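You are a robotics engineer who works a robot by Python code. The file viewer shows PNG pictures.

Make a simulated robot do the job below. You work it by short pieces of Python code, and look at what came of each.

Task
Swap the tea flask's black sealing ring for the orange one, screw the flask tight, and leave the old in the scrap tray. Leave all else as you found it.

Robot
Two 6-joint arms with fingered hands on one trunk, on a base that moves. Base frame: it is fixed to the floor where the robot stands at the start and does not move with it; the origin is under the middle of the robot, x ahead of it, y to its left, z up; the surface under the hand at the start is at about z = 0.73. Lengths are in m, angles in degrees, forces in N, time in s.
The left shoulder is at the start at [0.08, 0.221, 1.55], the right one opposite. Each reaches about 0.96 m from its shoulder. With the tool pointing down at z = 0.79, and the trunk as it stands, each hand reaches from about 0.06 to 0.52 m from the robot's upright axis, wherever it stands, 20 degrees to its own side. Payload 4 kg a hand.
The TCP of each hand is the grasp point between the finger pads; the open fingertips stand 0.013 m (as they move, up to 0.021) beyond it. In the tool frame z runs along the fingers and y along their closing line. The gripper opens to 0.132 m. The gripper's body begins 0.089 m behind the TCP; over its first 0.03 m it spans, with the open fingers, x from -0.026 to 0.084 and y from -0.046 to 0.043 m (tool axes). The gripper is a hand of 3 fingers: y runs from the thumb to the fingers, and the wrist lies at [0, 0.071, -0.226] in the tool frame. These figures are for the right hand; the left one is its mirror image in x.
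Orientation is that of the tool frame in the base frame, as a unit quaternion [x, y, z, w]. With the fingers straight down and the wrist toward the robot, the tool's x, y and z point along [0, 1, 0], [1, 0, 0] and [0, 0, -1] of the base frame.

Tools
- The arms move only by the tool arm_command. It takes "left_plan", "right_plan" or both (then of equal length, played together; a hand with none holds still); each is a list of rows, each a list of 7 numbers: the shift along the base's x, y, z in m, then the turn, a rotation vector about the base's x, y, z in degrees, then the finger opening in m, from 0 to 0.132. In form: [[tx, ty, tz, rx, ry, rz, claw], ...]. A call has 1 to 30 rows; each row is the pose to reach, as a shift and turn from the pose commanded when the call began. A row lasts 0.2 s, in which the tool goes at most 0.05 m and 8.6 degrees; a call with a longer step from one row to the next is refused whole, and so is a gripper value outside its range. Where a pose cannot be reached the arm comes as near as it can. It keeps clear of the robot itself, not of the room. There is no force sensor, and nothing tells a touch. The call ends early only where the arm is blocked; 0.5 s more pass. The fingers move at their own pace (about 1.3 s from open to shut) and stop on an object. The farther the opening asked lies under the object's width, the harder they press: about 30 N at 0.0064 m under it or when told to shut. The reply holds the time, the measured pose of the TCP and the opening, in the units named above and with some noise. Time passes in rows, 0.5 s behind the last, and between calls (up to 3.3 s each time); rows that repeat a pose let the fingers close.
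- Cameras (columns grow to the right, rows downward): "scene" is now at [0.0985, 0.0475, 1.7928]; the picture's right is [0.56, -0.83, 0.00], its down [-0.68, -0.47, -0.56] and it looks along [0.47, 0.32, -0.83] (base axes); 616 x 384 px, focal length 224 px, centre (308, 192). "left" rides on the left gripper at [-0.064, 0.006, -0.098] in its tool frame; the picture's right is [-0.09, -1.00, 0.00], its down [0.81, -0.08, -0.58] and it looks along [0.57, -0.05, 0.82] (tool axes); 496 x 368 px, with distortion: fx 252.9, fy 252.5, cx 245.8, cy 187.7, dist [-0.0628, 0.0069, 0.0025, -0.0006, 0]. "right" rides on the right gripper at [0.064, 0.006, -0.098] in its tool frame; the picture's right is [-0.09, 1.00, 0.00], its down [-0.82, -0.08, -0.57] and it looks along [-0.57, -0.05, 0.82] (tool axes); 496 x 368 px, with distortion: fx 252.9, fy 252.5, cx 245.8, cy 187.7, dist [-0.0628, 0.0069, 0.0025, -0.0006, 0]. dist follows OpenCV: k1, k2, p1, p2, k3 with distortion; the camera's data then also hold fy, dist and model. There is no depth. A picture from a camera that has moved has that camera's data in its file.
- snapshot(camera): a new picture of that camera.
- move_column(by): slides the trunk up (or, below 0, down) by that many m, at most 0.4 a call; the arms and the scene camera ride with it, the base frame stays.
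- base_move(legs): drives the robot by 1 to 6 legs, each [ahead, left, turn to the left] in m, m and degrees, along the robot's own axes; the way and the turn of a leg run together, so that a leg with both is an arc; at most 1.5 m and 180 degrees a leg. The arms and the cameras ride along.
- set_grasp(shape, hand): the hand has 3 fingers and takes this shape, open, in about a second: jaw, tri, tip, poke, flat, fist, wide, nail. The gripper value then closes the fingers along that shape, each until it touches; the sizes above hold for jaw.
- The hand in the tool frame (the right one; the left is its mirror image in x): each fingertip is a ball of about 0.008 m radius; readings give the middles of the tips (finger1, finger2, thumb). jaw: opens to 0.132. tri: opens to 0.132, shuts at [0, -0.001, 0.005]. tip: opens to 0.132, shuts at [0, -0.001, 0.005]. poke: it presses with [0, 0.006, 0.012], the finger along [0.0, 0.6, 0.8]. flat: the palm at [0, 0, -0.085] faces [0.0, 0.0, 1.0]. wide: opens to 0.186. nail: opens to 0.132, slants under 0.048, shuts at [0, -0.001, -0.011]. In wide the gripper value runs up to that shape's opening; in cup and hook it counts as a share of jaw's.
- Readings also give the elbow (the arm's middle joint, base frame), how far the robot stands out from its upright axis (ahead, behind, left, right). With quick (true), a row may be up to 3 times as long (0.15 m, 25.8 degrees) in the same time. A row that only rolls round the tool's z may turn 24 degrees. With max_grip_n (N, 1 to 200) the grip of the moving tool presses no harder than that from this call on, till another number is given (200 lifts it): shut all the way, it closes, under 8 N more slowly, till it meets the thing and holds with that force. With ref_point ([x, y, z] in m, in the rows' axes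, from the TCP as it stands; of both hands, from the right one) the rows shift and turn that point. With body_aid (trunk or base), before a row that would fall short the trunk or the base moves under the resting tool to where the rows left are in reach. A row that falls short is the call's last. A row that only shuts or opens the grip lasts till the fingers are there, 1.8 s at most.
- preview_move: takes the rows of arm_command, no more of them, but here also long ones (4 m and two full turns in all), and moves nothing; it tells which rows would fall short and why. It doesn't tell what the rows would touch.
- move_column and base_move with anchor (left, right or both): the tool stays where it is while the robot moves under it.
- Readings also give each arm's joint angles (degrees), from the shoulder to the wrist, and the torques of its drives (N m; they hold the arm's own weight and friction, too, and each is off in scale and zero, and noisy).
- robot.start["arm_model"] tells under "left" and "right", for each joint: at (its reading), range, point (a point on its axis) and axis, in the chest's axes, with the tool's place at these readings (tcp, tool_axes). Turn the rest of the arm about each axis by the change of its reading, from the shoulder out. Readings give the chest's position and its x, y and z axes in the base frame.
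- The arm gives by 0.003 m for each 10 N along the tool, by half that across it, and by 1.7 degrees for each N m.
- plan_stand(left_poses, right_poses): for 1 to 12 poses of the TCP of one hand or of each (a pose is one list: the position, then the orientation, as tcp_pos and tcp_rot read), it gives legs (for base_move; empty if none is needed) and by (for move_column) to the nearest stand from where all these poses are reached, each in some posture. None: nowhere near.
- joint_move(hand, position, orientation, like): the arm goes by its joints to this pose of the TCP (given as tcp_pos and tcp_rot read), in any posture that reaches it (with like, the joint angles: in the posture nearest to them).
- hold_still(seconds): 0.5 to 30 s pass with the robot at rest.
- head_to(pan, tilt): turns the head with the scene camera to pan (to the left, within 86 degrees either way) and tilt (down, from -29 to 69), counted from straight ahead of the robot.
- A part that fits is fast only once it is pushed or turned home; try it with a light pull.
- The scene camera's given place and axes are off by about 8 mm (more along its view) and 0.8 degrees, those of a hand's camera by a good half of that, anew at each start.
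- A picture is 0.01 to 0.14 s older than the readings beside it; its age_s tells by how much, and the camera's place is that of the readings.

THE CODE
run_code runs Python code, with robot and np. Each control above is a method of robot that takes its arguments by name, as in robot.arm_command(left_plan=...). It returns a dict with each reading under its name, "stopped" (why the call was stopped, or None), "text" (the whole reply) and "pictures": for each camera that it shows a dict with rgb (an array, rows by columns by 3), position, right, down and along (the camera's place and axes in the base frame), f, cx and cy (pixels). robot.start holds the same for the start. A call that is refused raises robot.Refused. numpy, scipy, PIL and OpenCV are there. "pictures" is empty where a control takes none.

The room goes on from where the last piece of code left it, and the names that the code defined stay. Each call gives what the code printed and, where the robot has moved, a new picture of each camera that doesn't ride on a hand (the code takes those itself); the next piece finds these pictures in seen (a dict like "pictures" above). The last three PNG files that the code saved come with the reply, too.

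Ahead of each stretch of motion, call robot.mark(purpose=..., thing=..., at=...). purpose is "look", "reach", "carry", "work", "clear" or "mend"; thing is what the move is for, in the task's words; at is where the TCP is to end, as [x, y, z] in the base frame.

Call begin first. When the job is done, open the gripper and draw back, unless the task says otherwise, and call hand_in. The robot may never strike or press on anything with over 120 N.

Request:
begin()

```text
The code runs in /workdir/runs/start0.
time: 0.0
left_tcp_pos: [0.2548, 0.7404, 1.0159]
left_tcp_rot: [0.707, 0.707, -0.001, 0.001]
left_gripper_width: 0.1321
left_shape: jaw
left_fingertips: [[-0.0126, 0.074, 0.0048], [0.012, 0.0739, 0.0048], [-0.0004, -0.075, 0.0038]]
left_joint angles: [65.0, 31.3, 0.0, 64.3, -38.3, -110.1, -73.8]
left_joint torques: [1.54, 17.18, -0.5, 7.34, -0.32, -0.14, 0.11]
left_elbow: [0.1771, 0.4262, 1.2497]
right_tcp_pos: [0.5667, 0.0298, 0.9678]
right_tcp_rot: [0.707, 0.707, -0.001, 0.0]
right_gripper_width: 0.1316
right_shape: jaw
right_fingertips: [[0.0117, 0.0743, 0.0053], [-0.012, 0.0743, 0.005], [0.0004, -0.0754, 0.0037]]
right_joint angles: [-24.2, 41.9, 0.0, 37.4, 17.0, -115.7, 26.5]
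right_joint torques: [-0.59, 16.23, -0.32, 8.32, 0.04, -0.26, 0.01]
right_elbow: [0.3311, -0.1072, 1.2942]
trunk travel left (down, up): [-0.802, 0.038]
robot x, y, heading: [0.0008, 0.0006, 0.1]
stands out: [0.702, 0.29, 0.789, 0.312]
chest position: [0.0033, 0.003, 1.5489]
chest axes: [[1.0, 0.0, -0.0025], [0.0, 1.0, -0.0021], [0.0025, 0.0021, 1.0]]
head pan, tilt: [34.3, 55.5]
at 0 s; pictures: scene
```

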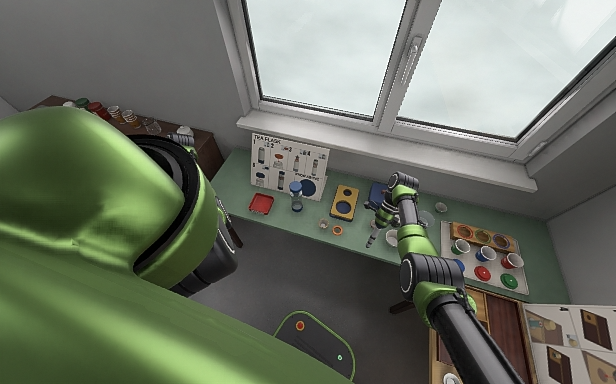

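```python
from PIL import Image
import cv2, json
print({k:v for k,v in robot.start.items() if k not in('pictures','text')})
def save(p,name,scale=2,crop=None):
    a=p['rgb']
    if crop: a=a[crop[1]:crop[3],crop[0]:crop[2]]
    im=Image.fromarray(a); im=im.resize((int(im.width*scale),int(im.height*scale)),Image.LANCZOS); im.save(name)
s=robot.snapshot(camera='scene'); print(s.keys()); S=s['pictures']['scene']; print({k:v for k,v in S.items() if k!='rgb'})
save(S,'s.png',5,(220,120,460,270))
L=robot.snapshot(camera='left')['pictures']['left']; save(L,'l.png')
R=robot.snapshot(camera='right')['pictures']['right']; save(R,'r.png')
print({k:v for k,v in R.items() if k!='rgb'})
```

```text
{'stopped': None, 'time': 0.0, 'left_tcp_pos': [0.2548, 0.7404, 1.0159], 'left_tcp_rot': [0.707, 0.707, -0.001, 0.001], 'left_gripper_width': 0.1321, 'left_shape': 'jaw', 'left_fingertips': [[-0.0126, 0.074, 0.0048], [0.012, 0.0739, 0.0048], [-0.0004, -0.075, 0.0038]], 'left_joint angles': [65.0, 31.3, 0.0, 64.3, -38.3, -110.1, -73.8], 'left_joint torques': [1.54, 17.18, -0.5, 7.34, -0.32, -0.14, 0.11], 'left_elbow': [0.1771, 0.4262, 1.2497], 'right_tcp_pos': [0.5667, 0.0298, 0.9678], 'right_tcp_rot': [0.707, 0.707, -0.001, 0.0], 'right_gripper_width': 0.1316, 'right_shape': 'jaw', 'right_fingertips': [[0.0117, 0.0743, 0.0053], [-0.012, 0.0743, 0.005], [0.0004, -0.0754, 0.0037]], 'right_joint angles': [-24.2, 41.9, 0.0, 37.4, 17.0, -115.7, 26.5], 'right_joint torques': [-0.59, 16.23, -0.32, 8.32, 0.04, -0.26, 0.01], 'right_elbow': [0.3311, -0.1072, 1.2942], 'trunk travel left (down, up)': [-0.802, 0.038], 'robot x, y, heading': [0.0008, 0.0006, 0.1], 'stands out': [0.702, 0.29, 0.789, 0.312], 'chest position': [0.0033, 0.003, 1.5489], 'chest axes': [[1.0, 0.0, -0.0025], [0.0, 1.0, -0.0021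], [0.0025, 0.0021, 1.0]], 'head pan, tilt': [34.3, 55.5], 'arm_model': {'left': {'at': [65.01, 31.28, 0.0, 64.25, -38.27, -110.06, -73.85], 'range': [[-107.0, 107.0], [-66.0, 124.0], [0.0, 0.0], [2.0, 147.0], [-164.0, 164.0], [-115.0, 115.0], [-172.0, 172.0]], 'point': [[0.0758, 0.2174, 0.1044], [0.0761, 0.2176, 0.0008], [0.101, 0.2707, -0.0952], [0.1728, 0.4241, -0.2993], [0.2204, 0.5262, -0.3262], [0.3182, 0.7359, -0.3031], [0.2734, 0.7361, -0.3569]], 'axis': [[-0.0025, -0.0021, 1.0], [0.9064, -0.4224, 0.0014], [0.0, 0.0, 0.0], [0.9064, -0.4224, 0.0014], [-0.4202, -0.902, -0.0994], [0.7384, -0.2763, -0.6152], [0.6396, -0.0024, 0.7687]], 'slides': [False, False, False, False, False, False, False], 'tcp': [0.2484, 0.7366, -0.529], 'tool_axes': [[-0.0001, 1.0, 0.0031], [1.0, 0.0, 0.0042], [0.0042, 0.0031, -1.0]]}, 'right': {'at': [-24.21, 41.94, 0.0, 37.41, 17.02, -115.67, 26.54], 'range': [[-107.0, 107.0], [-66.0, 124.0], [0.0, 0.0], [2.0, 147.0], [-164.0, 164.0], [-115.0, 115.0], [-172.0, 172.0]], 'point': [[0.0758, -0.2243, 0.1035], [0.0761, -0.2241, -0.0001], [0.1449, -0.1931, -0.0836], [0.3311, -0.1092, -0.2528], [0.4229, -0.0679, -0.31], [0.6315, 0.0259, -0.3523], [0.5867, 0.0261, -0.4061]], 'axis': [[0.0025, 0.0021, -1.0], [0.41, -0.9121, -0.0009], [0.0, 0.0, 0.0], [0.41, -0.9121, -0.0009], [0.8968, 0.4033, -0.1817], [0.3435, -0.8937, -0.2887], [-0.6398, 0.0024, -0.7685]], 'slides': [False, False, False, False, False, False, False], 'tcp': [0.5617, 0.0266, -0.5782], 'tool_axes': [[-0.0001, 1.0, 0.0032], [1.0, 0.0001, 0.0039], [0.0039, 0.0032, -1.0]]}}}
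dict_keys(['stopped', 'text', 'taken', 'pictures'])
{'position': array([0.0985, 0.0475, 1.7928]), 'right': array([ 5.641e-01, -8.257e-01,  3.000e-04]), 'down': array([-0.6818, -0.466 , -0.5638]), 'along': array([ 0.4657,  0.3179, -0.8259]), 'f': 223.9, 'cx': 308.0, 'cy': 192.0, 'age_s': 0.083}
{'position': array([0.5719, 0.0954, 1.0662]), 'right': array([ 0.9956, -0.0933, -0.0024]), 'down': array([-0.0749, -0.8139,  0.5761]), 'along': array([-0.0557, -0.5735, -0.8173]), 'f': 252.9, 'cx': 245.8, 'cy': 187.7, 'fy': 252.5, 'dist': array([-0.0628,  0.0069,  0.0025, -0.0006,  0.    ]), 'model': 'radial', 'age_s': 0.096}
at 0 s; pictures: s.png, l.png, r.png
```

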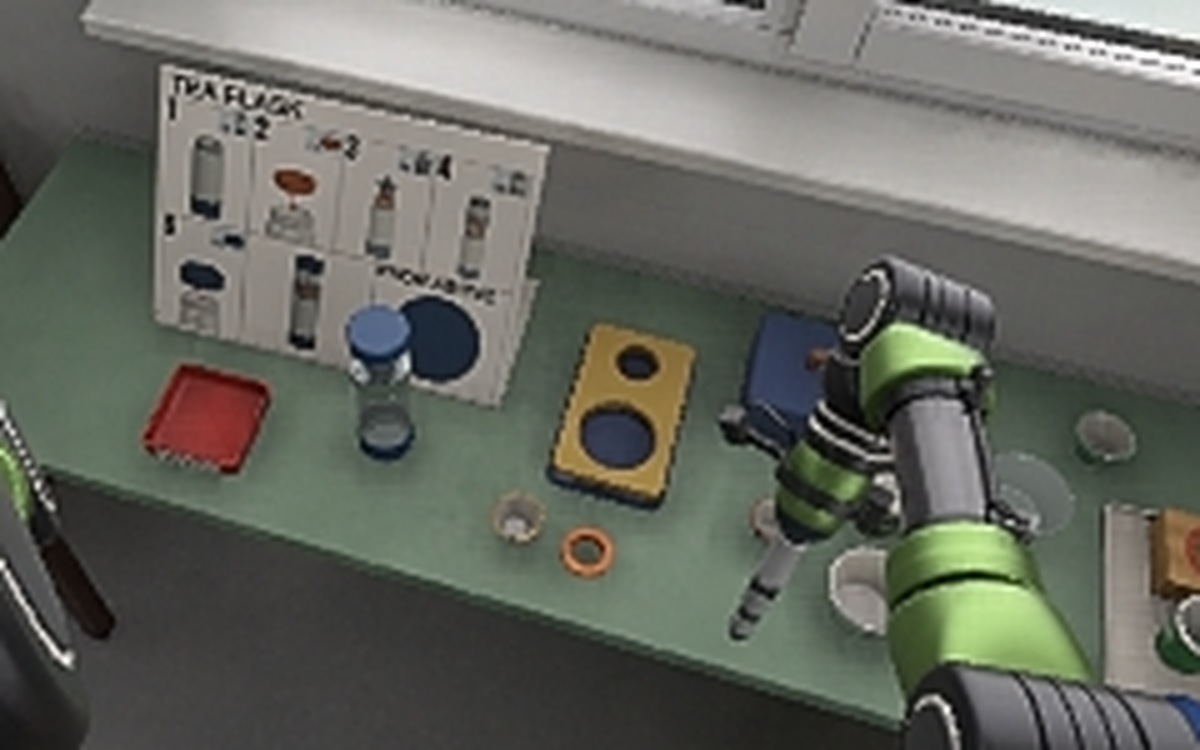

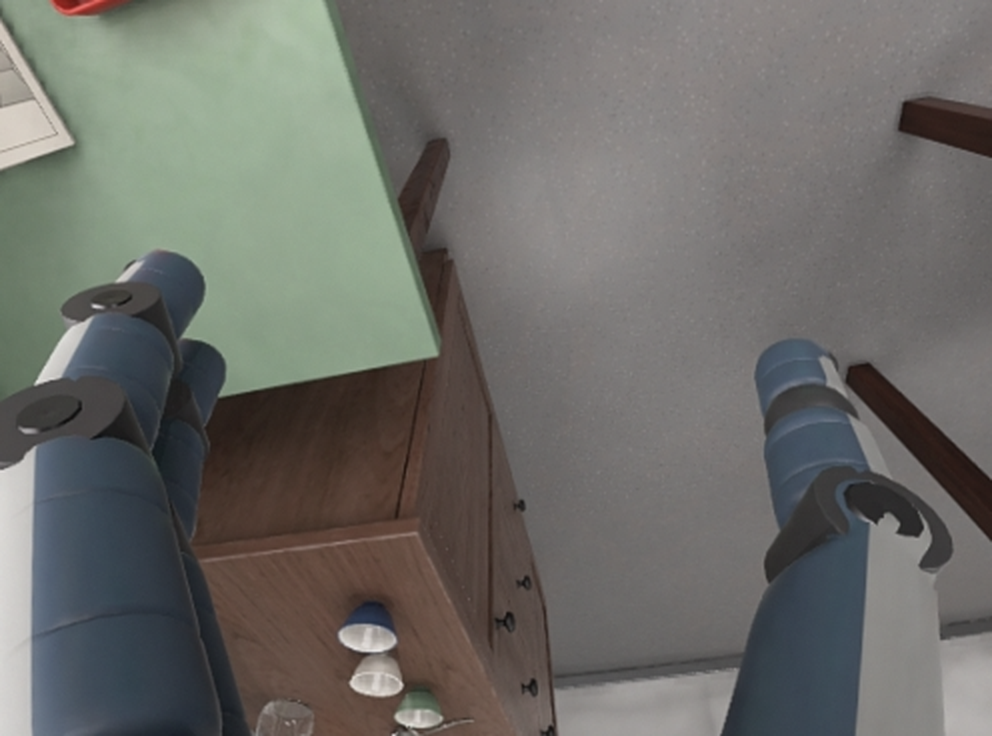

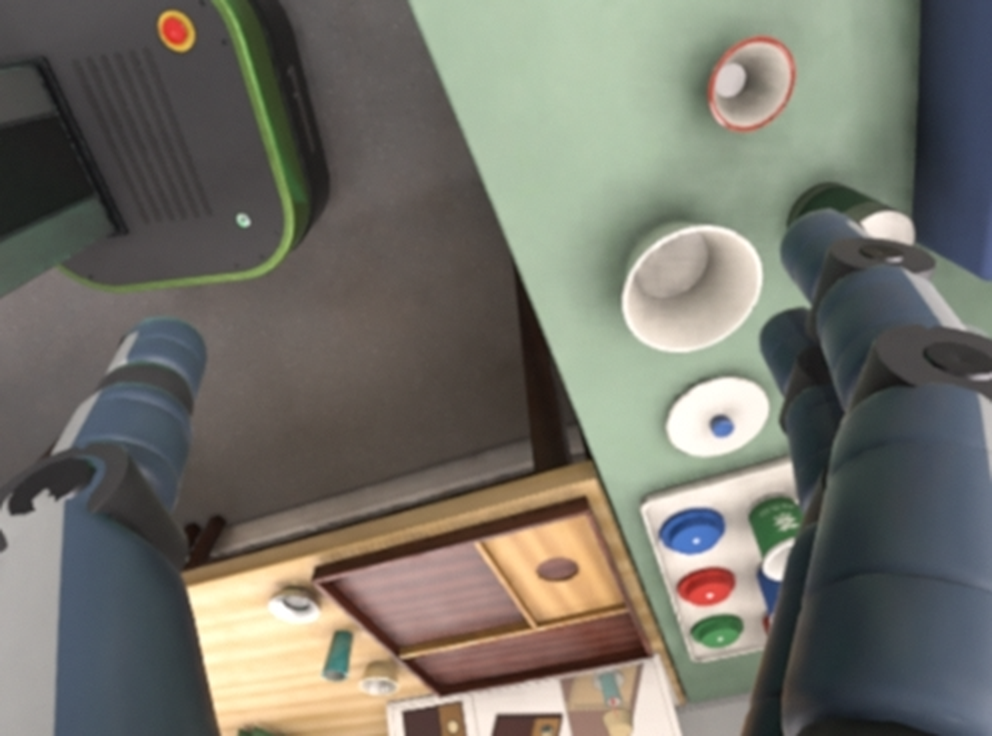

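```python
def snap(cam,n=1):
    ps=[robot.snapshot(camera=cam)['pictures'][cam] for i in range(n)]
    p=dict(ps[-1]); p['rgb']=np.mean([q['rgb'].astype(float) for q in ps],0).round().astype(np.uint8); return p
def ray(p,u,v):
    if 'dist' in p:
        K=np.array([[p['f'],0,p['cx']],[0,p['fy'],p['cy']],[0,0,1]])
        x,y=cv2.undistortPoints(np.array([[[u,v]]],float),K,np.array(p['dist']))[0,0]
    else: x,y=(u-p['cx'])/p['f'],(v-p['cy'])/p['f']
    d=np.array(p['right'])*x+np.array(p['down'])*y+np.array(p['along']); return d/np.linalg.norm(d)
def onz(p,u,v,z):
    d=ray(p,u,v); o=np.array(p['position']); return o+d*(z-o[2])/d[2]
def proj(p,X):
    X=np.atleast_2d(X)-np.array(p['position']); c=np.stack([X@p['right'],X@p['down'],X@p['along']],1)
    K=np.array([[p['f'],0,p['cx']],[0,p.get('fy',p['f']),p['cy']],[0,0,1]])
    return cv2.projectPoints(c,np.zeros(3),np.zeros(3),K,np.array(p.get('dist',np.zeros(5)),float))[0][:,0]
np.set_printoptions(precision=4,suppress=True)
S0=snap('scene',8)
save(S0,'s.png',10,(240,125,345,225))
for n,(u,v) in dict(flask=(385,435),tray=(207,420),ring=(587,552),cup=(517,525),big=(617,437),small=(637,362),cardL=(155,322),cardR=(497,405),e1=(50,475),e2=(880,715),corner=(85,130)).items():
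    print(n,onz(S0,220+u/5,120+v/5,0.73))
```

```text
flask [0.5813 0.4502 0.73  ]
tray [0.4855 0.6244 0.73  ]
ring [0.5856 0.1968 0.73  ]
cup [0.5709 0.2725 0.73  ]
big [0.7229 0.2384 0.73  ]
small [0.8231 0.2683 0.73  ]
cardL [0.5533 0.764  0.73  ]
cardR [0.6834 0.3696 0.73  ]
e1 [0.3379 0.718  0.73  ]
e2 [ 0.597  -0.1158  0.73  ]
corner [0.7374 1.0584 0.73  ]
at 0 s; pictures: s.png
```

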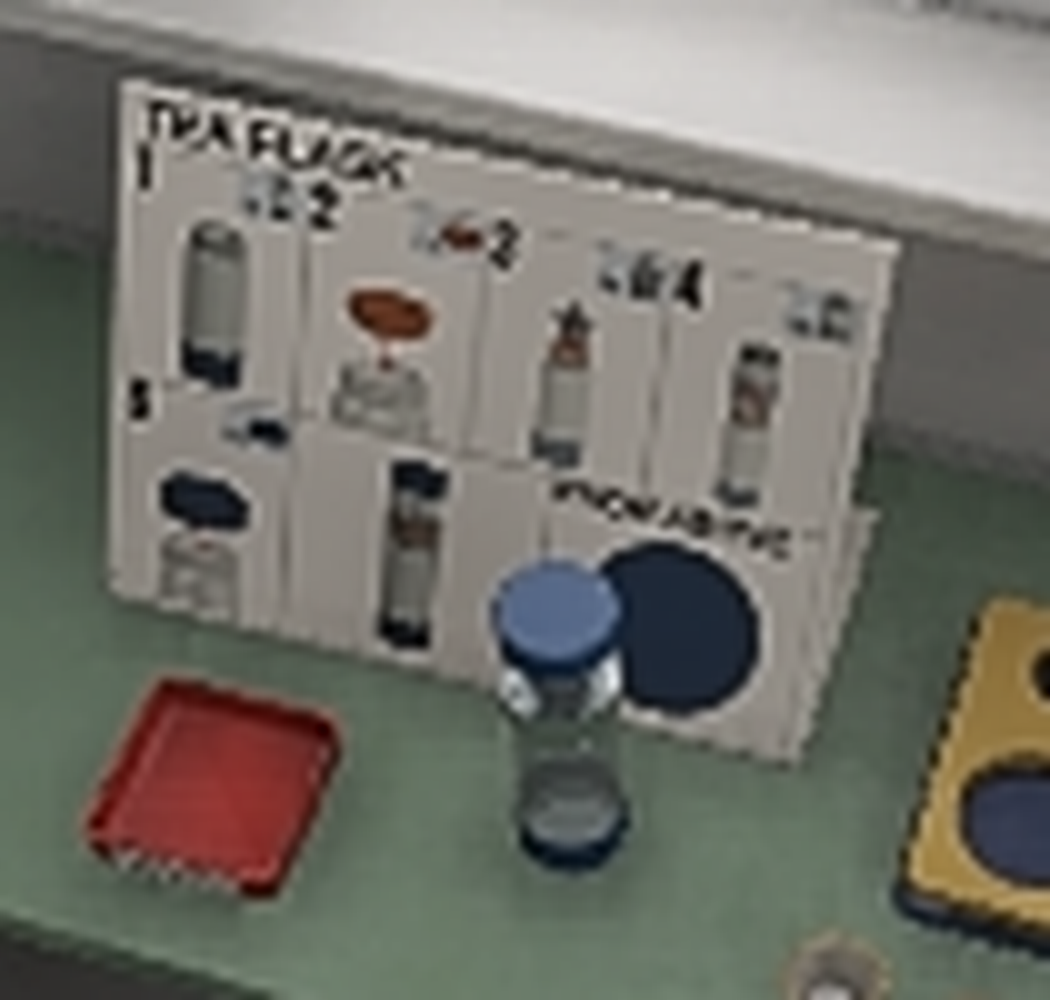

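```python
from scipy.spatial.transform import Rotation as Rot
from scipy.optimize import least_squares
AM=robot.start['arm_model']
IDX=[0,1,3,4,5,6]
def fk(h,q,full=False):
    m=AM[h]; Rm=np.eye(3); t=np.zeros(3); pts=[]
    for i in range(7):
        p=np.array(m['point'][i]); pts.append(Rm@p+t)
        if i==2: continue
        a=np.array(m['axis'][i]); a=a/np.linalg.norm(a)
        Ri=Rot.from_rotvec(a*np.radians(q[i]-m['at'][i])).as_matrix()
        t=t+Rm@(p-Ri@p); Rm=Rm@Ri
    P=Rm@np.array(m['tcp'])+t; T=Rm@np.array(m['tool_axes']).T
    return (P,T,pts) if full else (P,T)
def ik(h,P,T,q0):
    m=AM[h]; rg=np.array(m['range'])[IDX]
    def f(x):
        q=np.zeros(7); q[IDX]=x; p,t=fk(h,q)
        return np.r_[p-P,0.2*Rot.from_matrix(t@T.T).as_rotvec()]
    x0=np.clip(np.array(q0,float)[IDX],rg[:,0]+.01,rg[:,1]-.01)
    r=least_squares(f,x0,bounds=(rg[:,0],rg[:,1]),x_scale=50,max_nfev=60)
    q=np.zeros(7); q[IDX]=r.x; return q,np.linalg.norm(r.fun)
for h in AM:
    P,T,pts=fk(h,np.zeros(7),True); print(h,P,T,np.array(pts),sep='\n')
d=ray(S0,295.7,186); o=S0['position']
for z in np.arange(.86,1.0,.02): print(onz(S0,295.7,186,z))
print(onz(S0,297.3,206.8,.74))
save(S0,'s.png',2.5)
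```

```text
left
[ 0.1694  0.2194 -0.9342]
[[-0.0002  0.7643  0.6448]
 [ 1.     -0.0012  0.0016]
 [ 0.0019  0.6448 -0.7644]]
[[ 0.0758  0.2174  0.1044]
 [ 0.0761  0.2176  0.0008]
 [ 0.0763  0.2178 -0.1117]
 [ 0.1149  0.2184 -0.3741]
 [ 0.0773  0.2186 -0.4836]
 [ 0.0779  0.219  -0.7161]
 [ 0.0781  0.2192 -0.7861]]
right
[ 0.1693 -0.2222 -0.9351]
[[ 0.0001  0.7644  0.6447]
 [ 1.     -0.0015  0.0017]
 [ 0.0022  0.6447 -0.7644]]
[[ 0.0758 -0.2243  0.1035]
 [ 0.0761 -0.2241 -0.0001]
 [ 0.0763 -0.2239 -0.1126]
 [ 0.115  -0.2233 -0.375 ]
 [ 0.0773 -0.2231 -0.4845]
 [ 0.0779 -0.2226 -0.7171]
 [ 0.0781 -0.2224 -0.7871]]
[0.6196 0.4798 0.86  ]
[0.6085 0.4705 0.88  ]
[0.5973 0.4612 0.9   ]
[0.5861 0.452  0.92  ]
[0.5749 0.4427 0.94  ]
[0.5638 0.4334 0.96  ]
[0.5526 0.4242 0.98  ]
[0.5414 0.4149 1.    ]
[0.5787 0.4458 0.74  ]
at 0 s; pictures: s.png
```

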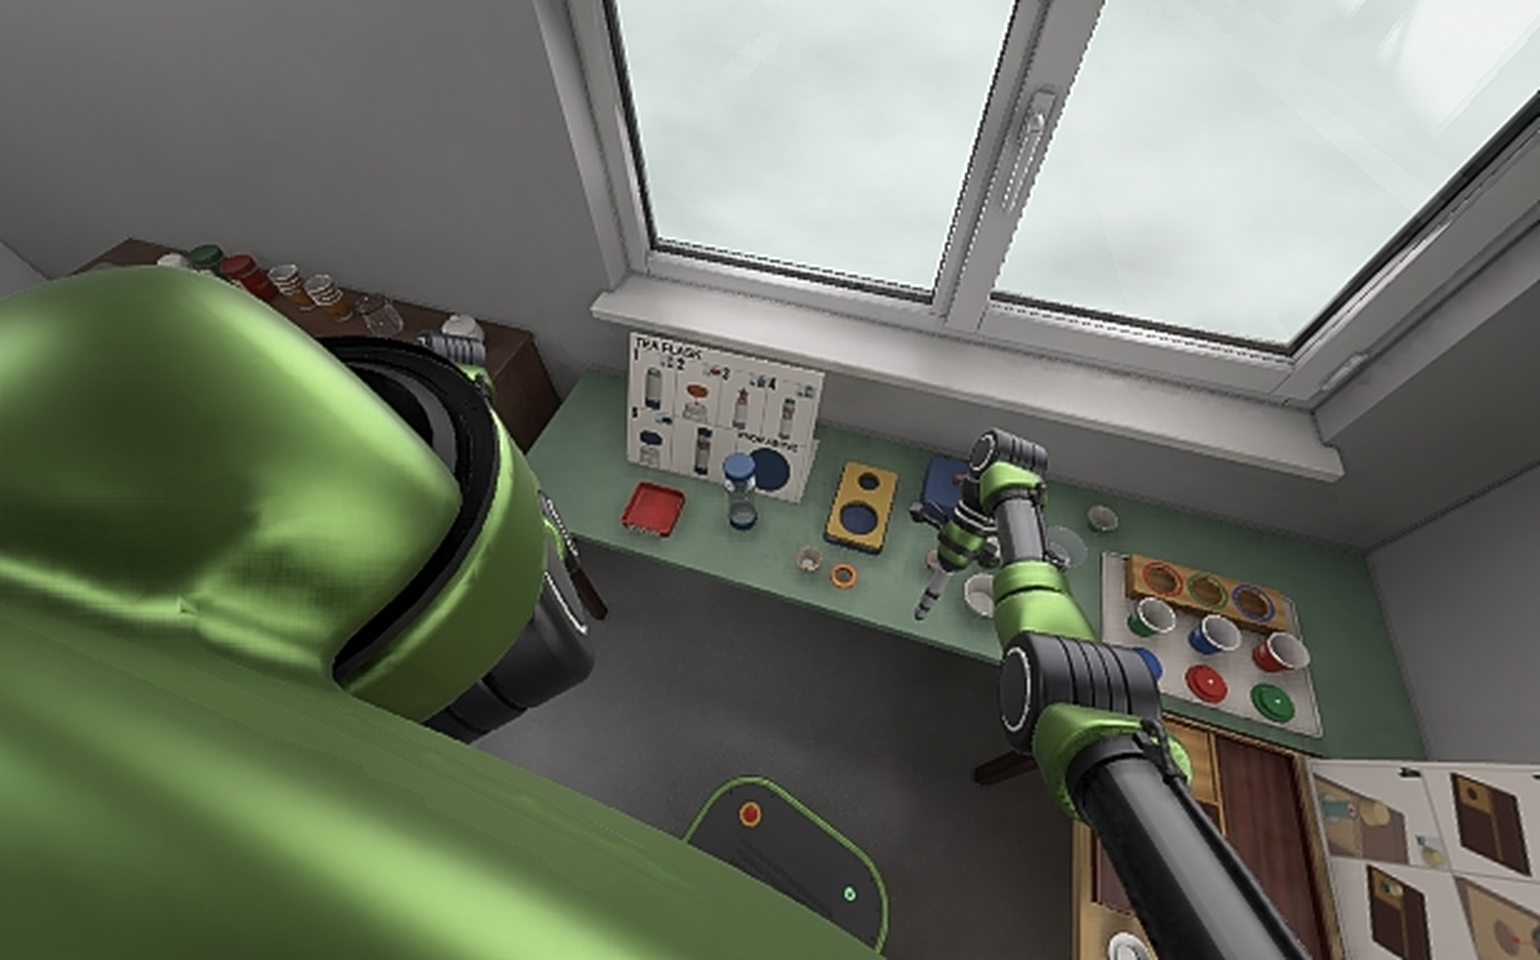

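```python
def Tdown(psi):
    c,s=np.cos(np.radians(psi)),np.sin(np.radians(psi))
    return np.array([[-s,c,0],[c,s,0],[0,0,-1]]).T
def Tside(head,tilt):  # left hand, camera up
    h,t=np.radians(head),np.radians(tilt)
    z=np.array([np.cos(h)*np.cos(t),np.sin(h)*np.cos(t),-np.sin(t)]); y=np.array([-np.sin(h),np.cos(h),0]); return np.stack([np.cross(y,z),y,z],1)
def ranges(h,P,step=15):
    out=[]; q=np.array(AM[h]['at'])
    for sg in (1,-1):
        q=np.array([0,40,0,40,0,-100,0.]); o=[]
        for psi in range(0,200,step):
            q2,e=ik(h,P,Tdown(sg*psi),q)
            o.append('#' if e<1e-3 else '.'); q=q2
        out.append(''.join(o))
    return out[1][::-1]+'|'+out[0]
for sh in (1.58,1.5,1.42):
  for d in (0.42,0.5,0.58):
    for y in (0.15,0,-0.12):
        print(sh,d,y,ranges('right',np.array([d,y,0.90-sh])), [ (t,round(ik('left',np.array([d,y,0.79-sh]),Tside(-10,t),[0,10,0,60,0,30,0])[1],3)) for t in (0,15,30)])
```

```text
1.58 0.42 0.15 #....#########|#............. [(0, np.float64(0.054)), (15, np.float64(0.018)), (30, np.float64(0.0))]
1.58 0.42 0 ....##########|#...########## [(0, np.float64(0.059)), (15, np.float64(0.023)), (30, np.float64(0.0))]
1.58 0.42 -0.12 ...#########..|....#########. [(0, np.float64(0.077)), (15, np.float64(0.043)), (30, np.float64(0.012))]
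1.58 0.5 0.15 .........#....|.............. [(0, np.float64(0.067)), (15, np.float64(0.032)), (30, np.float64(0.0))]
1.58 0.5 0 ....##########|############## [(0, np.float64(0.072)), (15, np.float64(0.038)), (30, np.float64(0.007))]
1.58 0.5 -0.12 ...###########|#############. [(0, np.float64(0.091)), (15, np.float64(0.059)), (30, np.float64(0.031))]
1.58 0.58 0.15 ....#.........|.............. [(0, np.float64(0.085)), (15, np.float64(0.053)), (30, np.float64(0.025))]
1.58 0.58 0 ..............|.............. [(0, np.float64(0.092)), (15, np.float64(0.06)), (30, np.float64(0.033))]
1.58 0.58 -0.12 ..........#...|.............. [(0, np.float64(0.112)), (15, np.float64(0.082)), (30, np.float64(0.058))]
1.5 0.42 0.15 .....#########|#......####### [(0, np.float64(0.002)), (15, np.float64(0.0)), (30, np.float64(0.0))]
1.5 0.42 0 ....########..|.......####### [(0, np.float64(0.007)), (15, np.float64(0.0)), (30, np.float64(0.0))]
1.5 0.42 -0.12 ..............|.............. [(0, np.float64(0.025)), (15, np.float64(0.0)), (30, np.float64(0.0))]
1.5 0.5 0.15 ..............|......#....... [(0, np.float64(0.015)), (15, np.float64(0.0)), (30, np.float64(0.0))]
1.5 0.5 0 ....########..|......######## [(0, np.float64(0.02)), (15, np.float64(0.0)), (30, np.float64(0.0))]
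1.5 0.5 -0.12 ...#######....|.....########. [(0, np.float64(0.038)), (15, np.float64(0.004)), (30, np.float64(0.0))]
1.5 0.58 0.15 ..............|.............. [(0, np.float64(0.033)), (15, np.float64(0.0)), (30, np.float64(0.0))]
1.5 0.58 0 .............#|#..#.......... [(0, np.float64(0.039)), (15, np.float64(0.005)), (30, np.float64(0.0))]
1.5 0.58 -0.12 ...#########..|....#########. [(0, np.float64(0.058)), (15, np.float64(0.026)), (30, np.float64(0.0))]
1.42 0.42 0.15 .....#######..|.............. [(0, np.float64(0.0)), (15, np.float64(0.0)), (30, np.float64(0.0))]
1.42 0.42 0 ..............|.............. [(0, np.float64(0.0)), (15, np.float64(0.0)), (30, np.float64(0.0))]
1.42 0.42 -0.12 ..............|.............. [(0, np.float64(0.0)), (15, np.float64(0.0)), (30, np.float64(0.0))]
1.42 0.5 0.15 .....#######..|.............. [(0, np.float64(0.0)), (15, np.float64(0.0)), (30, np.float64(0.0))]
1.42 0.5 0 ..............|.............. [(0, np.float64(0.0)), (15, np.float64(0.0)), (30, np.float64(0.0))]
1.42 0.5 -0.12 ..............|.............. [(0, np.float64(0.0)), (15, np.float64(0.0)), (30, np.float64(0.0))]
1.42 0.58 0.15 ...........#..|.......#...... [(0, np.float64(0.0)), (15, np.float64(0.0)), (30, np.float64(0.0))]
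1.42 0.58 0 ....#######...|.............. [(0, np.float64(0.0)), (15, np.float64(0.0)), (30, np.float64(0.0))]
1.42 0.58 -0.12 ..............|.............. [(0, np.float64(0.008)), (15, np.float64(0.0)), (30, np.float64(0.0))]
at 0 s; pictures: none, as the robot has not moved
```

```python
Z={}
for h in AM:
    m=AM[h]; Rm=np.eye(3); ax=[]
    for i in range(7):
        a=np.array(m['axis'][i]); 
        if i==2: ax.append(a); continue
        a=a/np.linalg.norm(a); ax.append(Rm@a); Rm=Rm@Rot.from_rotvec(a*np.radians(-m['at'][i])).as_matrix()
    P,T,pts=fk(h,np.zeros(7),True); Z[h]=dict(ax=np.array(ax),P=P,T=T,pts=np.array(pts)); print(h,np.array(ax).round(2).tolist(), T.T@(pts[5]-P))
def aik(h,P,T):
    z=Z[h]; ax=np.round(z['ax']); S=z['pts'][1]; W=P+T@(z['T'].T@(z['pts'][5]-z['P']))
    d=W-S; out=[]
    e=z['pts'][3]-S; f=z['pts'][5]-z['pts'][3]; l1=np.hypot(e[0],e[2]); l2=np.hypot(f[0],f[2]); a1=np.arctan2(e[0],-e[2]); a2=np.arctan2(f[0],-f[2])
    D=np.linalg.norm(d)
    if D>l1+l2: return []
    g=np.arccos((D*D-l1*l1-l2*l2)/(2*l1*l2))
    for back in (0,1):
        yaw=np.arctan2(d[1],d[0]); r=np.hypot(d[0],d[1])
        if back: yaw=(yaw+2*np.pi)%(2*np.pi)-np.pi; r=-r
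        up=np.arctan2(r,-d[2])-np.arctan2(l2*np.sin(g),l1+l2*np.cos(g))
        q=np.zeros(7); q[0]=yaw*ax[0][2]; q[1]=up-a1; q[3]=g-a2+a1
        R3=(Rot.from_rotvec(ax[0]*q[0])*Rot.from_rotvec(ax[1]*q[1])*Rot.from_rotvec(ax[3]*q[3])).as_matrix()
        M=R3.T@T@z['T'].T
        A,B,C=Rot.from_matrix(M).as_euler('ZYZ')
        for (A_,B_,C_) in ((A,B,C),(A+np.pi,-B,C+np.pi)):
            qq=q.copy(); qq[4]=A_*ax[4][2]; qq[5]=B_*ax[5][1]; qq[6]=C_*ax[6][2]
            qq=(np.degrees(qq)+180)%360-180
            rg=np.array(AM[h]['range']); mg=np.min(np.minimum(qq-rg[:,0],rg[:,1]-qq)[IDX])
            if mg>0: out.append((qq,mg))
    return out
for h in AM: print(aik(h,*fk(h,AM[h]['at'])),AM[h]['at'])
def ranges(h,P,step=10):
    rows=['','']
    for psi in range(-180,181,step):
        s=aik(h,P,Tdown(psi))
        rows[0]+=('|' if psi==0 else '')+('#' if any(q[5]<0 and m>2 for q,m in s) else '.')
        rows[1]+=('|' if psi==0 else '')+('#' if any(q[5]>0 and m>2 for q,m in s) else '.')
    return rows
for sh in (1.58,1.52,1.46,1.40):
  for d in (0.42,0.5,0.58):
    for y in (0.15,0,-0.12):
        print(sh,d,y,*ranges('right',np.array([d,y,0.90-sh])), [ t for t in (0,10,20,30) if aik('left',np.array([d,y,0.79-sh]),Tside(-10,t))])
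```

```text
left [[-0.0, -0.0, 1.0], [0.0, -1.0, -0.0], [0.0, 0.0, 0.0], [0.0, -1.0, -0.0], [-0.0, -0.0, 1.0], [0.0, -1.0, -0.0], [-0.0, -0.0, 1.0]] [-0.      0.0707 -0.2256]
right [[0.0, 0.0, -1.0], [-0.0, -1.0, -0.0], [0.0, 0.0, 0.0], [-0.0, -1.0, -0.0], [0.0, 0.0, -1.0], [-0.0, -1.0, -0.0], [0.0, 0.0, -1.0]] [ 0.      0.0707 -0.2256]
[(array([  64.9631,   31.3111,    0.    ,   64.2376,  -38.2635, -110.1255,
        -73.7517]), np.float64(4.874496947935114)), (array([ 64.9631,  31.3111,   0.    ,  64.2376, 141.7365, 110.1255,
       106.2483]), np.float64(4.874496947935086))] [65.01, 31.28, 0.0, 64.25, -38.27, -110.06, -73.85]
[] [-24.21, 41.94, 0.0, 37.41, 17.02, -115.67, 26.54]
1.58 0.42 0.15 #####.############|#.........######### ####...###########|#.........######### [30]
1.58 0.42 0 ###.##############|.......############ ##...#############|.......############ [30]
1.58 0.42 -0.12 ##.#############..|.......############ #...############..|.......############ []
1.58 0.5 0.15 ####.########.....|..............##### ###...#######.....|..............##### []
1.58 0.5 0 ###.##############|################### ##...#############|......############# []
1.58 0.5 -0.12 #.################|....############### ....#############.|.....#############. []
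1.58 0.58 0.15 ...#.#............|................... .....#............|................... []
1.58 0.58 0 ##.#########......|............####### #...########......|............####### []
1.58 0.58 -0.12 #.############....|.......############ ...###########....|.......###########. []
1.52 0.42 0.15 #####.############|##.......########## ###....###########|##.......########## [10, 20, 30]
1.52 0.42 0 ###.############..|..........######### ##....##########..|..........######### [10, 20, 30]
1.52 0.42 -0.12 ##.###########....|.........########## ....##########....|.........#########. [20, 30]
1.52 0.5 0.15 ####.############.|...........######## ###....##########.|...........######## [20, 30]
1.52 0.5 0 ###.############..|........########### #....###########..|........########### [20, 30]
1.52 0.5 -0.12 #..###########....|........########### ....##########....|........##########. [30]
1.52 0.58 0.15 ####.######.......|...............#### ##....#####.......|...............#### [30]
1.52 0.58 0 ##..############..|.......############ #....###########..|.......############ [30]
1.52 0.58 -0.12 #.###############.|....############### ....#############.|.....#############. []
1.46 0.42 0.15 ####..###########.|............####### ###....##########.|............####### [0, 10, 20, 30]
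1.46 0.42 0 ###..#########....|...........######## ##....########....|...........######## [0, 10, 20, 30]
1.46 0.42 -0.12 #..#########......|..........######### ....########......|..........########. [10, 20, 30]
1.46 0.5 0.15 ####.#############|#.......########### ##.....###########|#.......########### [0, 10, 20, 30]
1.46 0.5 0 ###.##########....|..........######### #....#########....|..........######### [0, 10, 20, 30]
1.46 0.5 -0.12 #..#########......|.........########## ....########......|.........#########. [10, 20, 30]
1.46 0.58 0.15 ###..#########....|.............###### ##....########....|.............###### [10, 20, 30]
1.46 0.58 0 ##..############..|........########### #....###########..|........########### [10, 20, 30]
1.46 0.58 -0.12 #.###########.....|........########### ....#########.....|........#########.. [20, 30]
1.4 0.42 0.15 ####..#########...|.............###### ###.....#######...|.............###### [0, 10, 20, 30]
1.4 0.42 0 ###..########.....|.............###### #.....#######.....|.............###### [0, 10, 20, 30]
1.4 0.42 -0.12 #..########.......|...........######## ....#######.......|...........#######. [0, 10, 20, 30]
1.4 0.5 0.15 ####.###########..|............####### ##.....#########..|............####### [0, 10, 20, 30]
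1.4 0.5 0 ##..#########.....|............####### #.....#######.....|............####### [0, 10, 20, 30]
1.4 0.5 -0.12 #..########.......|...........######## ....#######.......|...........#######. [0, 10, 20, 30]
1.4 0.58 0.15 ###..###########..|..........######### ##....##########..|..........######### [0, 10, 20, 30]
1.4 0.58 0 ##..##########....|..........######### #....#########....|..........######### [0, 10, 20, 30]
1.4 0.58 -0.12 #..#########......|..........######### ....########......|..........#######.. [0, 10, 20, 30]
at 0 s; pictures: none, as the robot has not moved
```

```python
hd=np.radians(17.3); U=np.array([np.cos(hd),np.sin(hd),0]); V=np.array([-np.sin(hd),np.cos(hd),0]); UP=np.array([0,0,1.])
def uv(P): return np.array([P@U,P@V,P[2]])
for n,(u,v,z) in dict(legL=(601,612,0),legR=(980,775,0),basefl=(755,775,.25),basefr=(885,890,.25),dress=(527,330,.85),dress2=(560,405,.5),sillL=(592,313,1.0),sillR=(1340,478,1.0)).items():
    P=onz(S0,u/2.5,v/2.5,z); print(n,P,uv(P))
for z in (.95,1.0,1.02): print('cardtop',uv(onz(S0,252.3,133,z)),uv(onz(S0,329.7,149.5,z)))
def tilt(T,axis,deg): return Rot.from_rotvec(np.array(axis)*np.radians(deg)).as_matrix()@T
sh=1.45
for nm,h,P,T in [('Lready','left',(.30,.17,.96),Tside(-15,5)),('Lgrip','left',(.465,.025,.785),Tside(-10,10)),('Lpre','left',(.36,.045,.80),Tside(-10,10)),
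  ('Rready','right',(.38,-.10,1.0),tilt(Tdown(115),(0,1,0),-20)),('Rring','right',(.40,-.215,.735),Tdown(110)),('Rbig','right',(.53,-.215,.80),Tdown(120)),('Rsmall','right',(.63,-.215,.80),Tdown(120)),('Rtray','right',(.43,.22,.76),Tdown(140))]:
    print(nm,[(q.round(0).tolist(),round(m)) for q,m in aik(h,np.array(P)-[0,0,sh],T)])
for z in (.86,.9,.95,1.0): print(z,ranges('right',np.array([.465,.025,z-sh]))[0])
```

```text
legL [0.3502 0.9025 0.    ] [0.6027 0.7575 0.    ]
legR [ 0.6062 -0.3316  0.    ] [ 0.4802 -0.4969  0.    ]
basefl [0.2239 0.1772 0.25  ] [0.2664 0.1026 0.25  ]
basefr [ 0.2009 -0.1929  0.25  ] [ 0.1344 -0.244   0.25  ]
dress [0.6622 1.1667 0.85  ] [0.9791 0.917  0.85  ]
dress2 [0.6935 1.2363 0.5   ] [1.0298 0.9742 0.5   ]
sillL [0.6887 0.9147 1.    ] [0.9296 0.6685 1.    ]
sillR [ 1.1021 -0.4543  1.    ] [ 0.9172 -0.7615  1.    ]
cardtop [0.9471 0.5967 0.95  ] [0.9493 0.1548 0.95  ]
cardtop [0.8974 0.5623 1.    ] [0.8994 0.1466 1.    ]
cardtop [0.8774 0.5485 1.02  ] [0.8794 0.1433 1.02  ]
Lready []
Lgrip [([-25.0, -11.0, 0.0, 60.0, 138.0, -40.0, -53.0], 26), ([-25.0, -11.0, 0.0, 60.0, -42.0, 40.0, 127.0], 45)]
Lpre [([-40.0, -26.0, 0.0, 74.0, 162.0, -36.0, -70.0], 2), ([-40.0, -26.0, 0.0, 74.0, -18.0, 36.0, 110.0], 40)]
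Rready [([-43.0, -13.0, 0.0, 131.0, -55.0, -108.0, -88.0], 7), ([-43.0, -13.0, 0.0, 131.0, 125.0, 108.0, 92.0], 7)]
Rring [([-14.0, -8.0, 0.0, 85.0, -41.0, -76.0, -86.0], 39), ([-14.0, -8.0, 0.0, 85.0, 139.0, 76.0, 94.0], 25)]
Rbig [([-10.0, 7.0, 0.0, 80.0, -39.0, -74.0, -104.0], 41), ([-10.0, 7.0, 0.0, 80.0, 141.0, 74.0, 76.0], 23)]
Rsmall [([-8.0, 25.0, 0.0, 54.0, -40.0, -67.0, -100.0], 48), ([-8.0, 25.0, 0.0, 54.0, 140.0, 67.0, 80.0], 24)]
Rtray []
0.86 ###.###########...|..........#########
0.9 ###..#########....|...........########
0.95 ###..########.....|............#######
1.0 ###..#######......|.............######
at 0 s; pictures: none, as the robot has not moved
```

```python
def rg1(h,P):
    ok=[psi for psi in range(60,260,5) if any(q[5]<0 and q[6]<0 and m>2 for q,m in aik(h,np.array(P),Tdown(psi)))]
    return (ok[0],ok[-1]) if ok else None
for sh in (1.48,1.44,1.40):
  for d in (.43,.47,.51):
    for y in (.0,.04,.08):
        print(sh,d,y,'top',rg1('right',(d,y,.90-sh)),'up',rg1('right',(d,y,.96-sh)),'tray',rg1('right',(d-.035,y+.19,.765-sh)),'ring',rg1('right',(d-.067,y-.24,.735-sh)),'small',rg1('right',(d+.165,y-.24,.8-sh)), 'L',[round(m) for q,m in aik('left',np.array([d,y,.785-sh]),Tside(-10,10))])
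sh=1.44
for P in [(.30,.17,.96),(.33,.12,.95),(.33,.2,.95),(.33,.25,.95),(.3,.1,.9)]:
    for hh in (-30,-15,0):
        print(P,hh,[(q.round(0).tolist(),round(m)) for q,m in aik('left',np.array(P)-[0,0,sh],Tside(hh,5))])
```

```text
1.48 0.43 0.0 top (105, 200) up (120, 200) tray (145, 225) ring (60, 170) small (60, 170) L [5, 48]
1.48 0.43 0.04 top (110, 205) up (120, 205) tray (170, 230) ring (60, 180) small (65, 175) L [20, 51]
1.48 0.43 0.08 top (110, 210) up (125, 210) tray (205, 230) ring (60, 185) small (70, 180) L [36, 44]
1.48 0.47 0.0 top (100, 200) up (115, 200) tray (160, 220) ring (60, 170) small (95, 170) L [14, 43]
1.48 0.47 0.04 top (100, 205) up (115, 205) tray (190, 225) ring (60, 175) small (100, 175) L [26, 46]
1.48 0.47 0.08 top (100, 210) up (115, 205) tray None ring (60, 185) small (105, 180) L [39, 42]
1.48 0.51 0.0 top (90, 195) up (110, 195) tray (180, 220) ring (60, 170) small (130, 170) L [19, 35]
1.48 0.51 0.04 top (90, 200) up (110, 200) tray None ring (60, 175) small (130, 175) L [30, 39]
1.48 0.51 0.08 top (90, 205) up (110, 205) tray None ring (60, 185) small (140, 180) L [40, 41]
1.44 0.43 0.0 top (115, 200) up (130, 200) tray (110, 225) ring (60, 170) small (60, 170) L [9, 51]
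1.44 0.43 0.04 top (120, 205) up (130, 205) tray (145, 225) ring (60, 180) small (60, 175) L [26, 44]
1.44 0.43 0.08 top (120, 210) up (130, 210) tray (175, 230) ring (60, 185) small (60, 180) L [42, 35]
1.44 0.47 0.0 top (110, 200) up (120, 200) tray (130, 220) ring (60, 170) small (70, 170) L [20, 48]
1.44 0.47 0.04 top (110, 205) up (125, 200) tray (160, 225) ring (60, 175) small (70, 175) L [33, 39]
1.44 0.47 0.08 top (110, 205) up (125, 205) tray (190, 225) ring (60, 185) small (80, 180) L [45, 32]
1.44 0.51 0.0 top (105, 195) up (115, 195) tray (150, 220) ring (60, 170) small (100, 170) L [27, 43]
1.44 0.51 0.04 top (105, 200) up (120, 200) tray (180, 220) ring (60, 175) small (105, 175) L [38, 36]
1.44 0.51 0.08 top (105, 205) up (120, 205) tray None ring (60, 180) small (110, 180) L [47, 30]
1.4 0.43 0.0 top (125, 200) up (135, 200) tray (60, 225) ring (60, 170) small (60, 170) L [16, 46]
1.4 0.43 0.04 top (125, 205) up (140, 205) tray (115, 225) ring (65, 175) small (60, 175) L [33, 36]
1.4 0.43 0.08 top (130, 210) up (140, 210) tray (150, 230) ring (70, 185) small (60, 175) L [42, 26]
1.4 0.47 0.0 top (120, 200) up (130, 195) tray (105, 220) ring (60, 170) small (60, 170) L [28, 38]
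1.4 0.47 0.04 top (120, 205) up (130, 200) tray (135, 225) ring (60, 175) small (60, 175) L [41, 29]
1.4 0.47 0.08 top (120, 205) up (135, 205) tray (165, 225) ring (65, 185) small (60, 175) L [47, 23]
1.4 0.51 0.0 top (110, 195) up (125, 195) tray (125, 215) ring (60, 170) small (80, 170) L [36, 32]
1.4 0.51 0.04 top (115, 200) up (125, 200) tray (155, 220) ring (60, 175) small (85, 175) L [46, 25]
1.4 0.51 0.08 top (115, 205) up (125, 205) tray (180, 225) ring (65, 180) small (90, 175) L [53, 20]
(0.3, 0.17, 0.96) -30 []
(0.3, 0.17, 0.96) -15 []
(0.3, 0.17, 0.96) 0 [([-88.0, -56.0, 0.0, 113.0, -113.0, -53.0, -137.0], 10), ([-88.0, -56.0, 0.0, 113.0, 67.0, 53.0, 43.0], 10)]
(0.33, 0.12, 0.95) -30 [([39.0, -36.0, 0.0, 107.0, 80.0, -107.0, -18.0], 8), ([39.0, -36.0, 0.0, 107.0, -100.0, 107.0, 162.0], 8)]
(0.33, 0.12, 0.95) -15 [([28.0, -44.0, 0.0, 110.0, 90.0, -82.0, -21.0], 22), ([28.0, -44.0, 0.0, 110.0, -90.0, 82.0, 159.0], 13)]
(0.33, 0.12, 0.95) 0 [([-43.0, -47.0, 0.0, 110.0, 6.0, 23.0, 88.0], 19)]
(0.33, 0.2, 0.95) -30 []
(0.33, 0.2, 0.95) -15 []
(0.33, 0.2, 0.95) 0 [([61.0, -44.0, 0.0, 110.0, 82.0, -99.0, -22.0], 16), ([61.0, -44.0, 0.0, 110.0, -98.0, 99.0, 158.0], 14)]
(0.33, 0.25, 0.95) -30 []
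(0.33, 0.25, 0.95) -15 []
(0.33, 0.25, 0.95) 0 [([74.0, -38.0, 0.0, 108.0, 77.0, -111.0, -20.0], 4), ([74.0, -38.0, 0.0, 108.0, -103.0, 111.0, 160.0], 4), ([-106.0, -64.0, 0.0, 108.0, -105.0, -70.0, -129.0], 1), ([-106.0, -64.0, 0.0, 108.0, 75.0, 70.0, 51.0], 1)]
(0.3, 0.1, 0.9) -30 [([41.0, -37.0, 0.0, 98.0, 76.0, -106.0, -29.0], 9), ([41.0, -37.0, 0.0, 98.0, -104.0, 106.0, 151.0], 9)]
(0.3, 0.1, 0.9) -15 [([20.0, -44.0, 0.0, 99.0, 96.0, -75.0, -32.0], 22), ([20.0, -44.0, 0.0, 99.0, -84.0, 75.0, 148.0], 22)]
(0.3, 0.1, 0.9) 0 [([-91.0, -42.0, 0.0, 99.0, -110.0, -56.0, -139.0], 16), ([-91.0, -42.0, 0.0, 99.0, 70.0, 56.0, 41.0], 16), ([89.0, -52.0, 0.0, 99.0, 58.0, -115.0, -48.0], 0), ([89.0, -52.0, 0.0, 99.0, -122.0, 115.0, 132.0], 0)]
at 0 s; pictures: none, as the robot has not moved
```

```python
def quat(T): return Rot.from_matrix(T).as_quat().tolist()
last=dict(robot.start)
def keep(r):
    global last
    if 'left_tcp_pos' in r: last=r
    return r
def show(r=None,hands=('left','right')):
    r=r or last
    print('t',r['time'],'stopped',r['stopped'],'base',r['robot x, y, heading'],'chest',r['chest position'])
    for h in hands: print(h,r[h+'_tcp_pos'],r[h+'_tcp_rot'],'w',r[h+'_gripper_width'],'q',r[h+'_joint angles'],'tq',r[h+'_joint torques'])
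PL=np.array([.36,.07,.93+.089]); TL=Tside(0,5); PR=np.array([.42,-.14,.98+.089]); TR=Tdown(135)
c=np.array([0,0,1.549])
sl=aik('left',PL-c,TL); sr=aik('right',PR-c,TR); print(sl,sr)
sl2=aik('left',np.array([.36,.07,.93-1.46]),TL); print(sl2)
for h,q1 in (('left',[q for q,m in sl if q[5]>0][0]),('right',[q for q,m in sr if q[5]<0][0])):
    q0=np.array(AM[h]['at'])
    for s in np.linspace(0,1,7):
        P,T=fk(h,q0+(q1-q0)*s); print(h,P+c,T[:,2])
```

```text
[(array([ -52.4162,  -36.5381,    0.    ,   99.8387, -151.0778,  -25.7702,
       -112.4382]), np.float64(12.92215007309673)), (array([-52.4162, -36.5381,   0.    ,  99.8387,  28.9222,  25.7702,
        67.5618]), np.float64(29.461905490357367))] [(array([ -24.52  ,   -5.6831,    0.    ,  122.7652,  -37.5652,  -98.3553,
       -122.5064]), np.float64(16.644707080801368)), (array([-24.52  ,  -5.6831,   0.    , 122.7652, 142.4348,  98.3553,
        57.4936]), np.float64(16.644707080801368))]
[(array([ -52.4162,  -36.5381,    0.    ,   99.8387, -151.0778,  -25.7702,
       -112.4382]), np.float64(12.92215007309676)), (array([-52.4162, -36.5381,   0.    ,  99.8387,  28.9222,  25.7702,
        67.5618]), np.float64(29.461905490357367))]
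left [0.2484 0.7366 1.02  ] [ 0.0042  0.0031 -1.    ]
left [0.4551 0.6531 0.9518] [ 0.3877  0.2501 -0.8872]
left [0.5987 0.4773 0.9356] [ 0.7855  0.2088 -0.5826]
left [0.6283 0.281  0.956 ] [ 0.9724  0.0755 -0.2209]
left [0.5629 0.1374 0.9866] [0.9993 0.0296 0.0224]
left [0.4577 0.0727 1.0081] [0.9976 0.0446 0.0539]
left [0.3604 0.0715 1.0197] [ 0.9966 -0.0024 -0.0831]
right [0.5617 0.0266 0.9708] [ 0.0039  0.0032 -1.    ]
right [0.5765 0.0348 0.9633] [ 0.1592  0.1964 -0.9675]
right [0.5699 0.0334 0.9699] [ 0.2032  0.3492 -0.9148]
right [0.5447 0.0172 0.9839] [ 0.1614  0.4218 -0.8922]
right [ 0.5077 -0.0172  1.0029] [ 0.0847  0.3882 -0.9177]
right [ 0.4654 -0.0704  1.0294] [ 0.0236  0.2423 -0.9699]
right [ 0.4214 -0.1393  1.0694] [ 0.0054  0.0015 -1.    ]
at 0 s; pictures: none, as the robot has not moved
```

```python
for hh in (0,8,15,22):
    for P,t in (((.48,0,.785),10),((.38,0,.81),10),((.36,.03,.93),5)):
        print(hh,P,[(q.round(0).tolist(),round(m)) for q,m in aik('left',np.array(P)-[0,0,1.46],Tside(hh,t))])
print(robot.preview_move(left_plan=[[0.1,-0.3,0,0,-40,0,.132]])['text'])
```

```text
0 (0.48, 0, 0.785) [([-39.0, -5.0, 0.0, 52.0, -3.0, 35.0, 99.0], 50)]
0 (0.38, 0, 0.81) [([-61.0, -18.0, 0.0, 69.0, -144.0, -36.0, -111.0], 20), ([-61.0, -18.0, 0.0, 69.0, 36.0, 36.0, 69.0], 46)]
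0 (0.36, 0.03, 0.93) [([-63.0, -32.0, 0.0, 98.0, -129.0, -30.0, -132.0], 34), ([-63.0, -32.0, 0.0, 98.0, 51.0, 30.0, 48.0], 34)]
8 (0.48, 0, 0.785) [([-46.0, -2.0, 0.0, 49.0, -158.0, -37.0, -99.0], 6), ([-46.0, -2.0, 0.0, 49.0, 22.0, 37.0, 81.0], 47)]
8 (0.38, 0, 0.81) [([-67.0, -14.0, 0.0, 66.0, -125.0, -44.0, -124.0], 39), ([-67.0, -14.0, 0.0, 66.0, 55.0, 44.0, 56.0], 40)]
8 (0.36, 0.03, 0.93) [([-71.0, -29.0, 0.0, 96.0, -111.0, -42.0, -147.0], 25), ([-71.0, -29.0, 0.0, 96.0, 69.0, 42.0, 33.0], 36)]
15 (0.48, 0, 0.785) [([-50.0, 1.0, 0.0, 45.0, -142.0, -42.0, -111.0], 22), ([-50.0, 1.0, 0.0, 45.0, 38.0, 42.0, 69.0], 43)]
15 (0.38, 0, 0.81) [([-71.0, -11.0, 0.0, 64.0, -114.0, -51.0, -131.0], 36), ([-71.0, -11.0, 0.0, 64.0, 66.0, 51.0, 49.0], 36)]
15 (0.36, 0.03, 0.93) [([-75.0, -25.0, 0.0, 94.0, -102.0, -51.0, -153.0], 19), ([-75.0, -25.0, 0.0, 94.0, 78.0, 51.0, 27.0], 32), ([105.0, -65.0, 0.0, 94.0, 52.0, -105.0, -64.0], 1), ([105.0, -65.0, 0.0, 94.0, -128.0, 105.0, 116.0], 1)]
22 (0.48, 0, 0.785) [([-54.0, 5.0, 0.0, 40.0, -130.0, -48.0, -117.0], 34), ([-54.0, 5.0, 0.0, 40.0, 50.0, 48.0, 63.0], 38)]
22 (0.38, 0, 0.81) [([-73.0, -7.0, 0.0, 60.0, -107.0, -57.0, -134.0], 34), ([-73.0, -7.0, 0.0, 60.0, 73.0, 57.0, 46.0], 34), ([107.0, -51.0, 0.0, 60.0, 54.0, -88.0, -76.0], 0), ([107.0, -51.0, 0.0, 60.0, -126.0, 88.0, 104.0], 0)]
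22 (0.36, 0.03, 0.93) [([-77.0, -21.0, 0.0, 92.0, -97.0, -59.0, -157.0], 15), ([-77.0, -21.0, 0.0, 92.0, 83.0, 59.0, 23.0], 30)]
left hand would fall short: row 1 (row 1: joint 5 at its end (1 is at the shoulder); short by 0.235 m and 30.0 degrees; another posture of the arm reaches the last pose; with body_aid the robot looks for a place from which the rows are in reach)
left fingertips at the last pose, as now bent (base frame): [[0.412, 0.428, 1.061], [0.412, 0.452, 1.061], [0.298, 0.44, 0.966]]
at 0 s; pictures: scene
```

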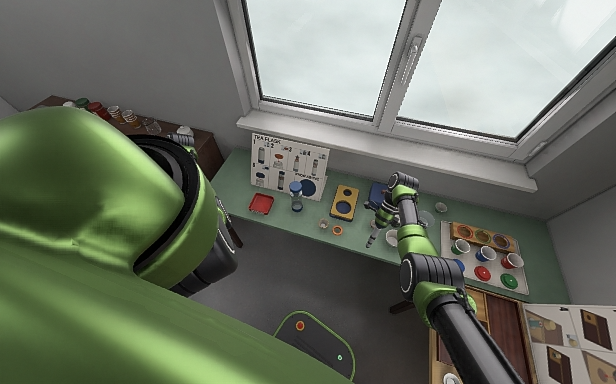

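```python
def cur(h,r=None):
    r=r or last
    return np.array(r[h+'_tcp_pos']),Rot.from_quat(r[h+'_tcp_rot']).as_matrix()
CMD={h:list(cur(h))+[.132] for h in AM}   # commanded pose, as far as I know it
def torows(h,poses):
    P0,T0,_=CMD[h]
    return [list(P-P0)+list(np.degrees(Rot.from_matrix(T@T0.T).as_rotvec()))+[w] for P,T,w in poses]
def steps(h,poses):
    a=[CMD[h]]+list(poses)
    return max(np.linalg.norm(a[i+1][0]-a[i][0]) for i in range(len(a)-1)), max(np.degrees(Rot.from_matrix(a[i+1][1]@a[i][1].T).magnitude()) for i in range(len(a)-1))
def resample(f,n,h):
    ss=np.linspace(0,1,201); ps=[f(s) for s in ss]
    d=np.r_[0,np.cumsum([max(np.linalg.norm(ps[i+1][0]-ps[i][0])/.05,np.degrees(Rot.from_matrix(ps[i+1][1]@ps[i][1].T).magnitude())/8.6) for i in range(200)])]
    print(h,'min rows',d[-1])
    t=np.linspace(0,1,n+1)[1:]; t=0.75*t+0.25*(3*t*t-2*t**3)
    return [f(np.interp(x*d[-1],d,ss)) for x in t]
c=np.array([0.0033,0.003,1.5489])
PL=np.array([.385,.06,.96+.089]); TL=Tside(10,5)
qL=[q for q,m in aik('left',PL-c,TL) if q[5]<0][0]; qR=[q for q,m in aik('right',PR-c,TR) if q[5]<0][0]; print(qL,qR)
def orth(T): return Rot.from_matrix(T).as_matrix()
def jpath(h,q0,q1,pw,w0,w1):
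    Pa,Ta=fk(h,q0); dP=CMD[h][0]-(Pa+c); dR=Rot.from_matrix(CMD[h][1]@orth(Ta).T).as_rotvec()
    def f(s):
        k=np.array([1-(1-s)**p if p>0 else s**(-p) for p in pw]); P,T=fk(h,q0+(q1-q0)*k)
        return P+c+dP*(1-s),Rot.from_rotvec(dR*(1-s)).as_matrix()@orth(T),w0+(w1-w0)*s
    return f
fl=jpath('left',np.array(AM['left']['at']),qL,[1,2.2,1,2,1,1,1],.132,.11)
fr=jpath('right',np.array(AM['right']['at'])+[0,0,0,0,0,1.2,0],qR,[1,1.2,1,1.2,1,1.5,1],.132,.09)
pl=resample(fl,24,'left'); pr=resample(fr,24,'right')
print(steps('left',pl),steps('right',pr))
for a,b in list(zip(pl,pr))[1::2]: print(a[0],a[1][:,2],b[0])
print(robot.preview_move(left_plan=torows('left',pl),right_plan=torows('right',pr))['text'])
```

```text
[ -61.0167  -31.8463    0.      103.6385 -112.0273  -33.4099 -148.7202] [ -24.2756   -6.3228    0.      123.4217  -37.4806  -98.2361 -122.6911]
left min rows 29.662008209899984
right min rows 17.487460632612354
(np.float64(0.046702334086046696), np.float64(11.947261965306494)) (np.float64(0.021012311687247074), np.float64(7.0428002454474425))
[0.2852 0.6703 0.9651] [-0.0919 -0.0042 -0.9958] [0.5762 0.0341 0.9626]
[0.3009 0.5995 0.9272] [-0.1915  0.0375 -0.9808] [0.5827 0.0377 0.9609]
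[0.3047 0.537  0.9046] [-0.2773  0.1318 -0.9517] [0.5845 0.0395 0.9633]
[0.3041 0.4874 0.8972] [-0.3212  0.2762 -0.9058] [0.5801 0.0384 0.9695]
[0.3076 0.4495 0.9027] [-0.296   0.4522 -0.8414] [0.5692 0.033  0.9787]
[0.3205 0.4168 0.9181] [-0.1856  0.6254 -0.7579] [0.5522 0.0223 0.9897]
[0.3432 0.3805 0.94  ] [ 0.0066  0.7538 -0.6571] [0.5308 0.0054 1.0018]
[0.3705 0.3336 0.965 ] [ 0.254   0.8007 -0.5426] [ 0.5068 -0.0175  1.0146]
[0.3942 0.2736 0.9905] [ 0.5134  0.7482 -0.4203] [ 0.4822 -0.0457  1.028 ]
[0.4065 0.2034 1.0141] [ 0.7393  0.604  -0.2977] [ 0.4588 -0.0772  1.0422]
[0.4034 0.13   1.0341] [ 0.899   0.3981 -0.1827] [ 0.4379 -0.1096  1.0567]
[0.3855 0.0615 1.0494] [ 0.9818  0.1707 -0.0828] [ 0.4214 -0.1393  1.0694]
left hand would fall short: row 17 (row 17: joint 5 at its end (1 is at the shoulder); short by 0.027 m and 265.0 degrees; another posture of the arm reaches the last pose; with body_aid the robot looks for a place from which the rows are in reach)
left fingertips at the last pose, as now bent (base frame): [[0.376, 0.135, 1.062], [0.374, 0.134, 1.038], [0.4, -0.012, 1.05]]
right fingertips at the last pose, as now bent (base frame): [[0.359, -0.096, 1.066], [0.376, -0.079, 1.066], [0.473, -0.193, 1.067]]
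at 0 s; pictures: scene
```

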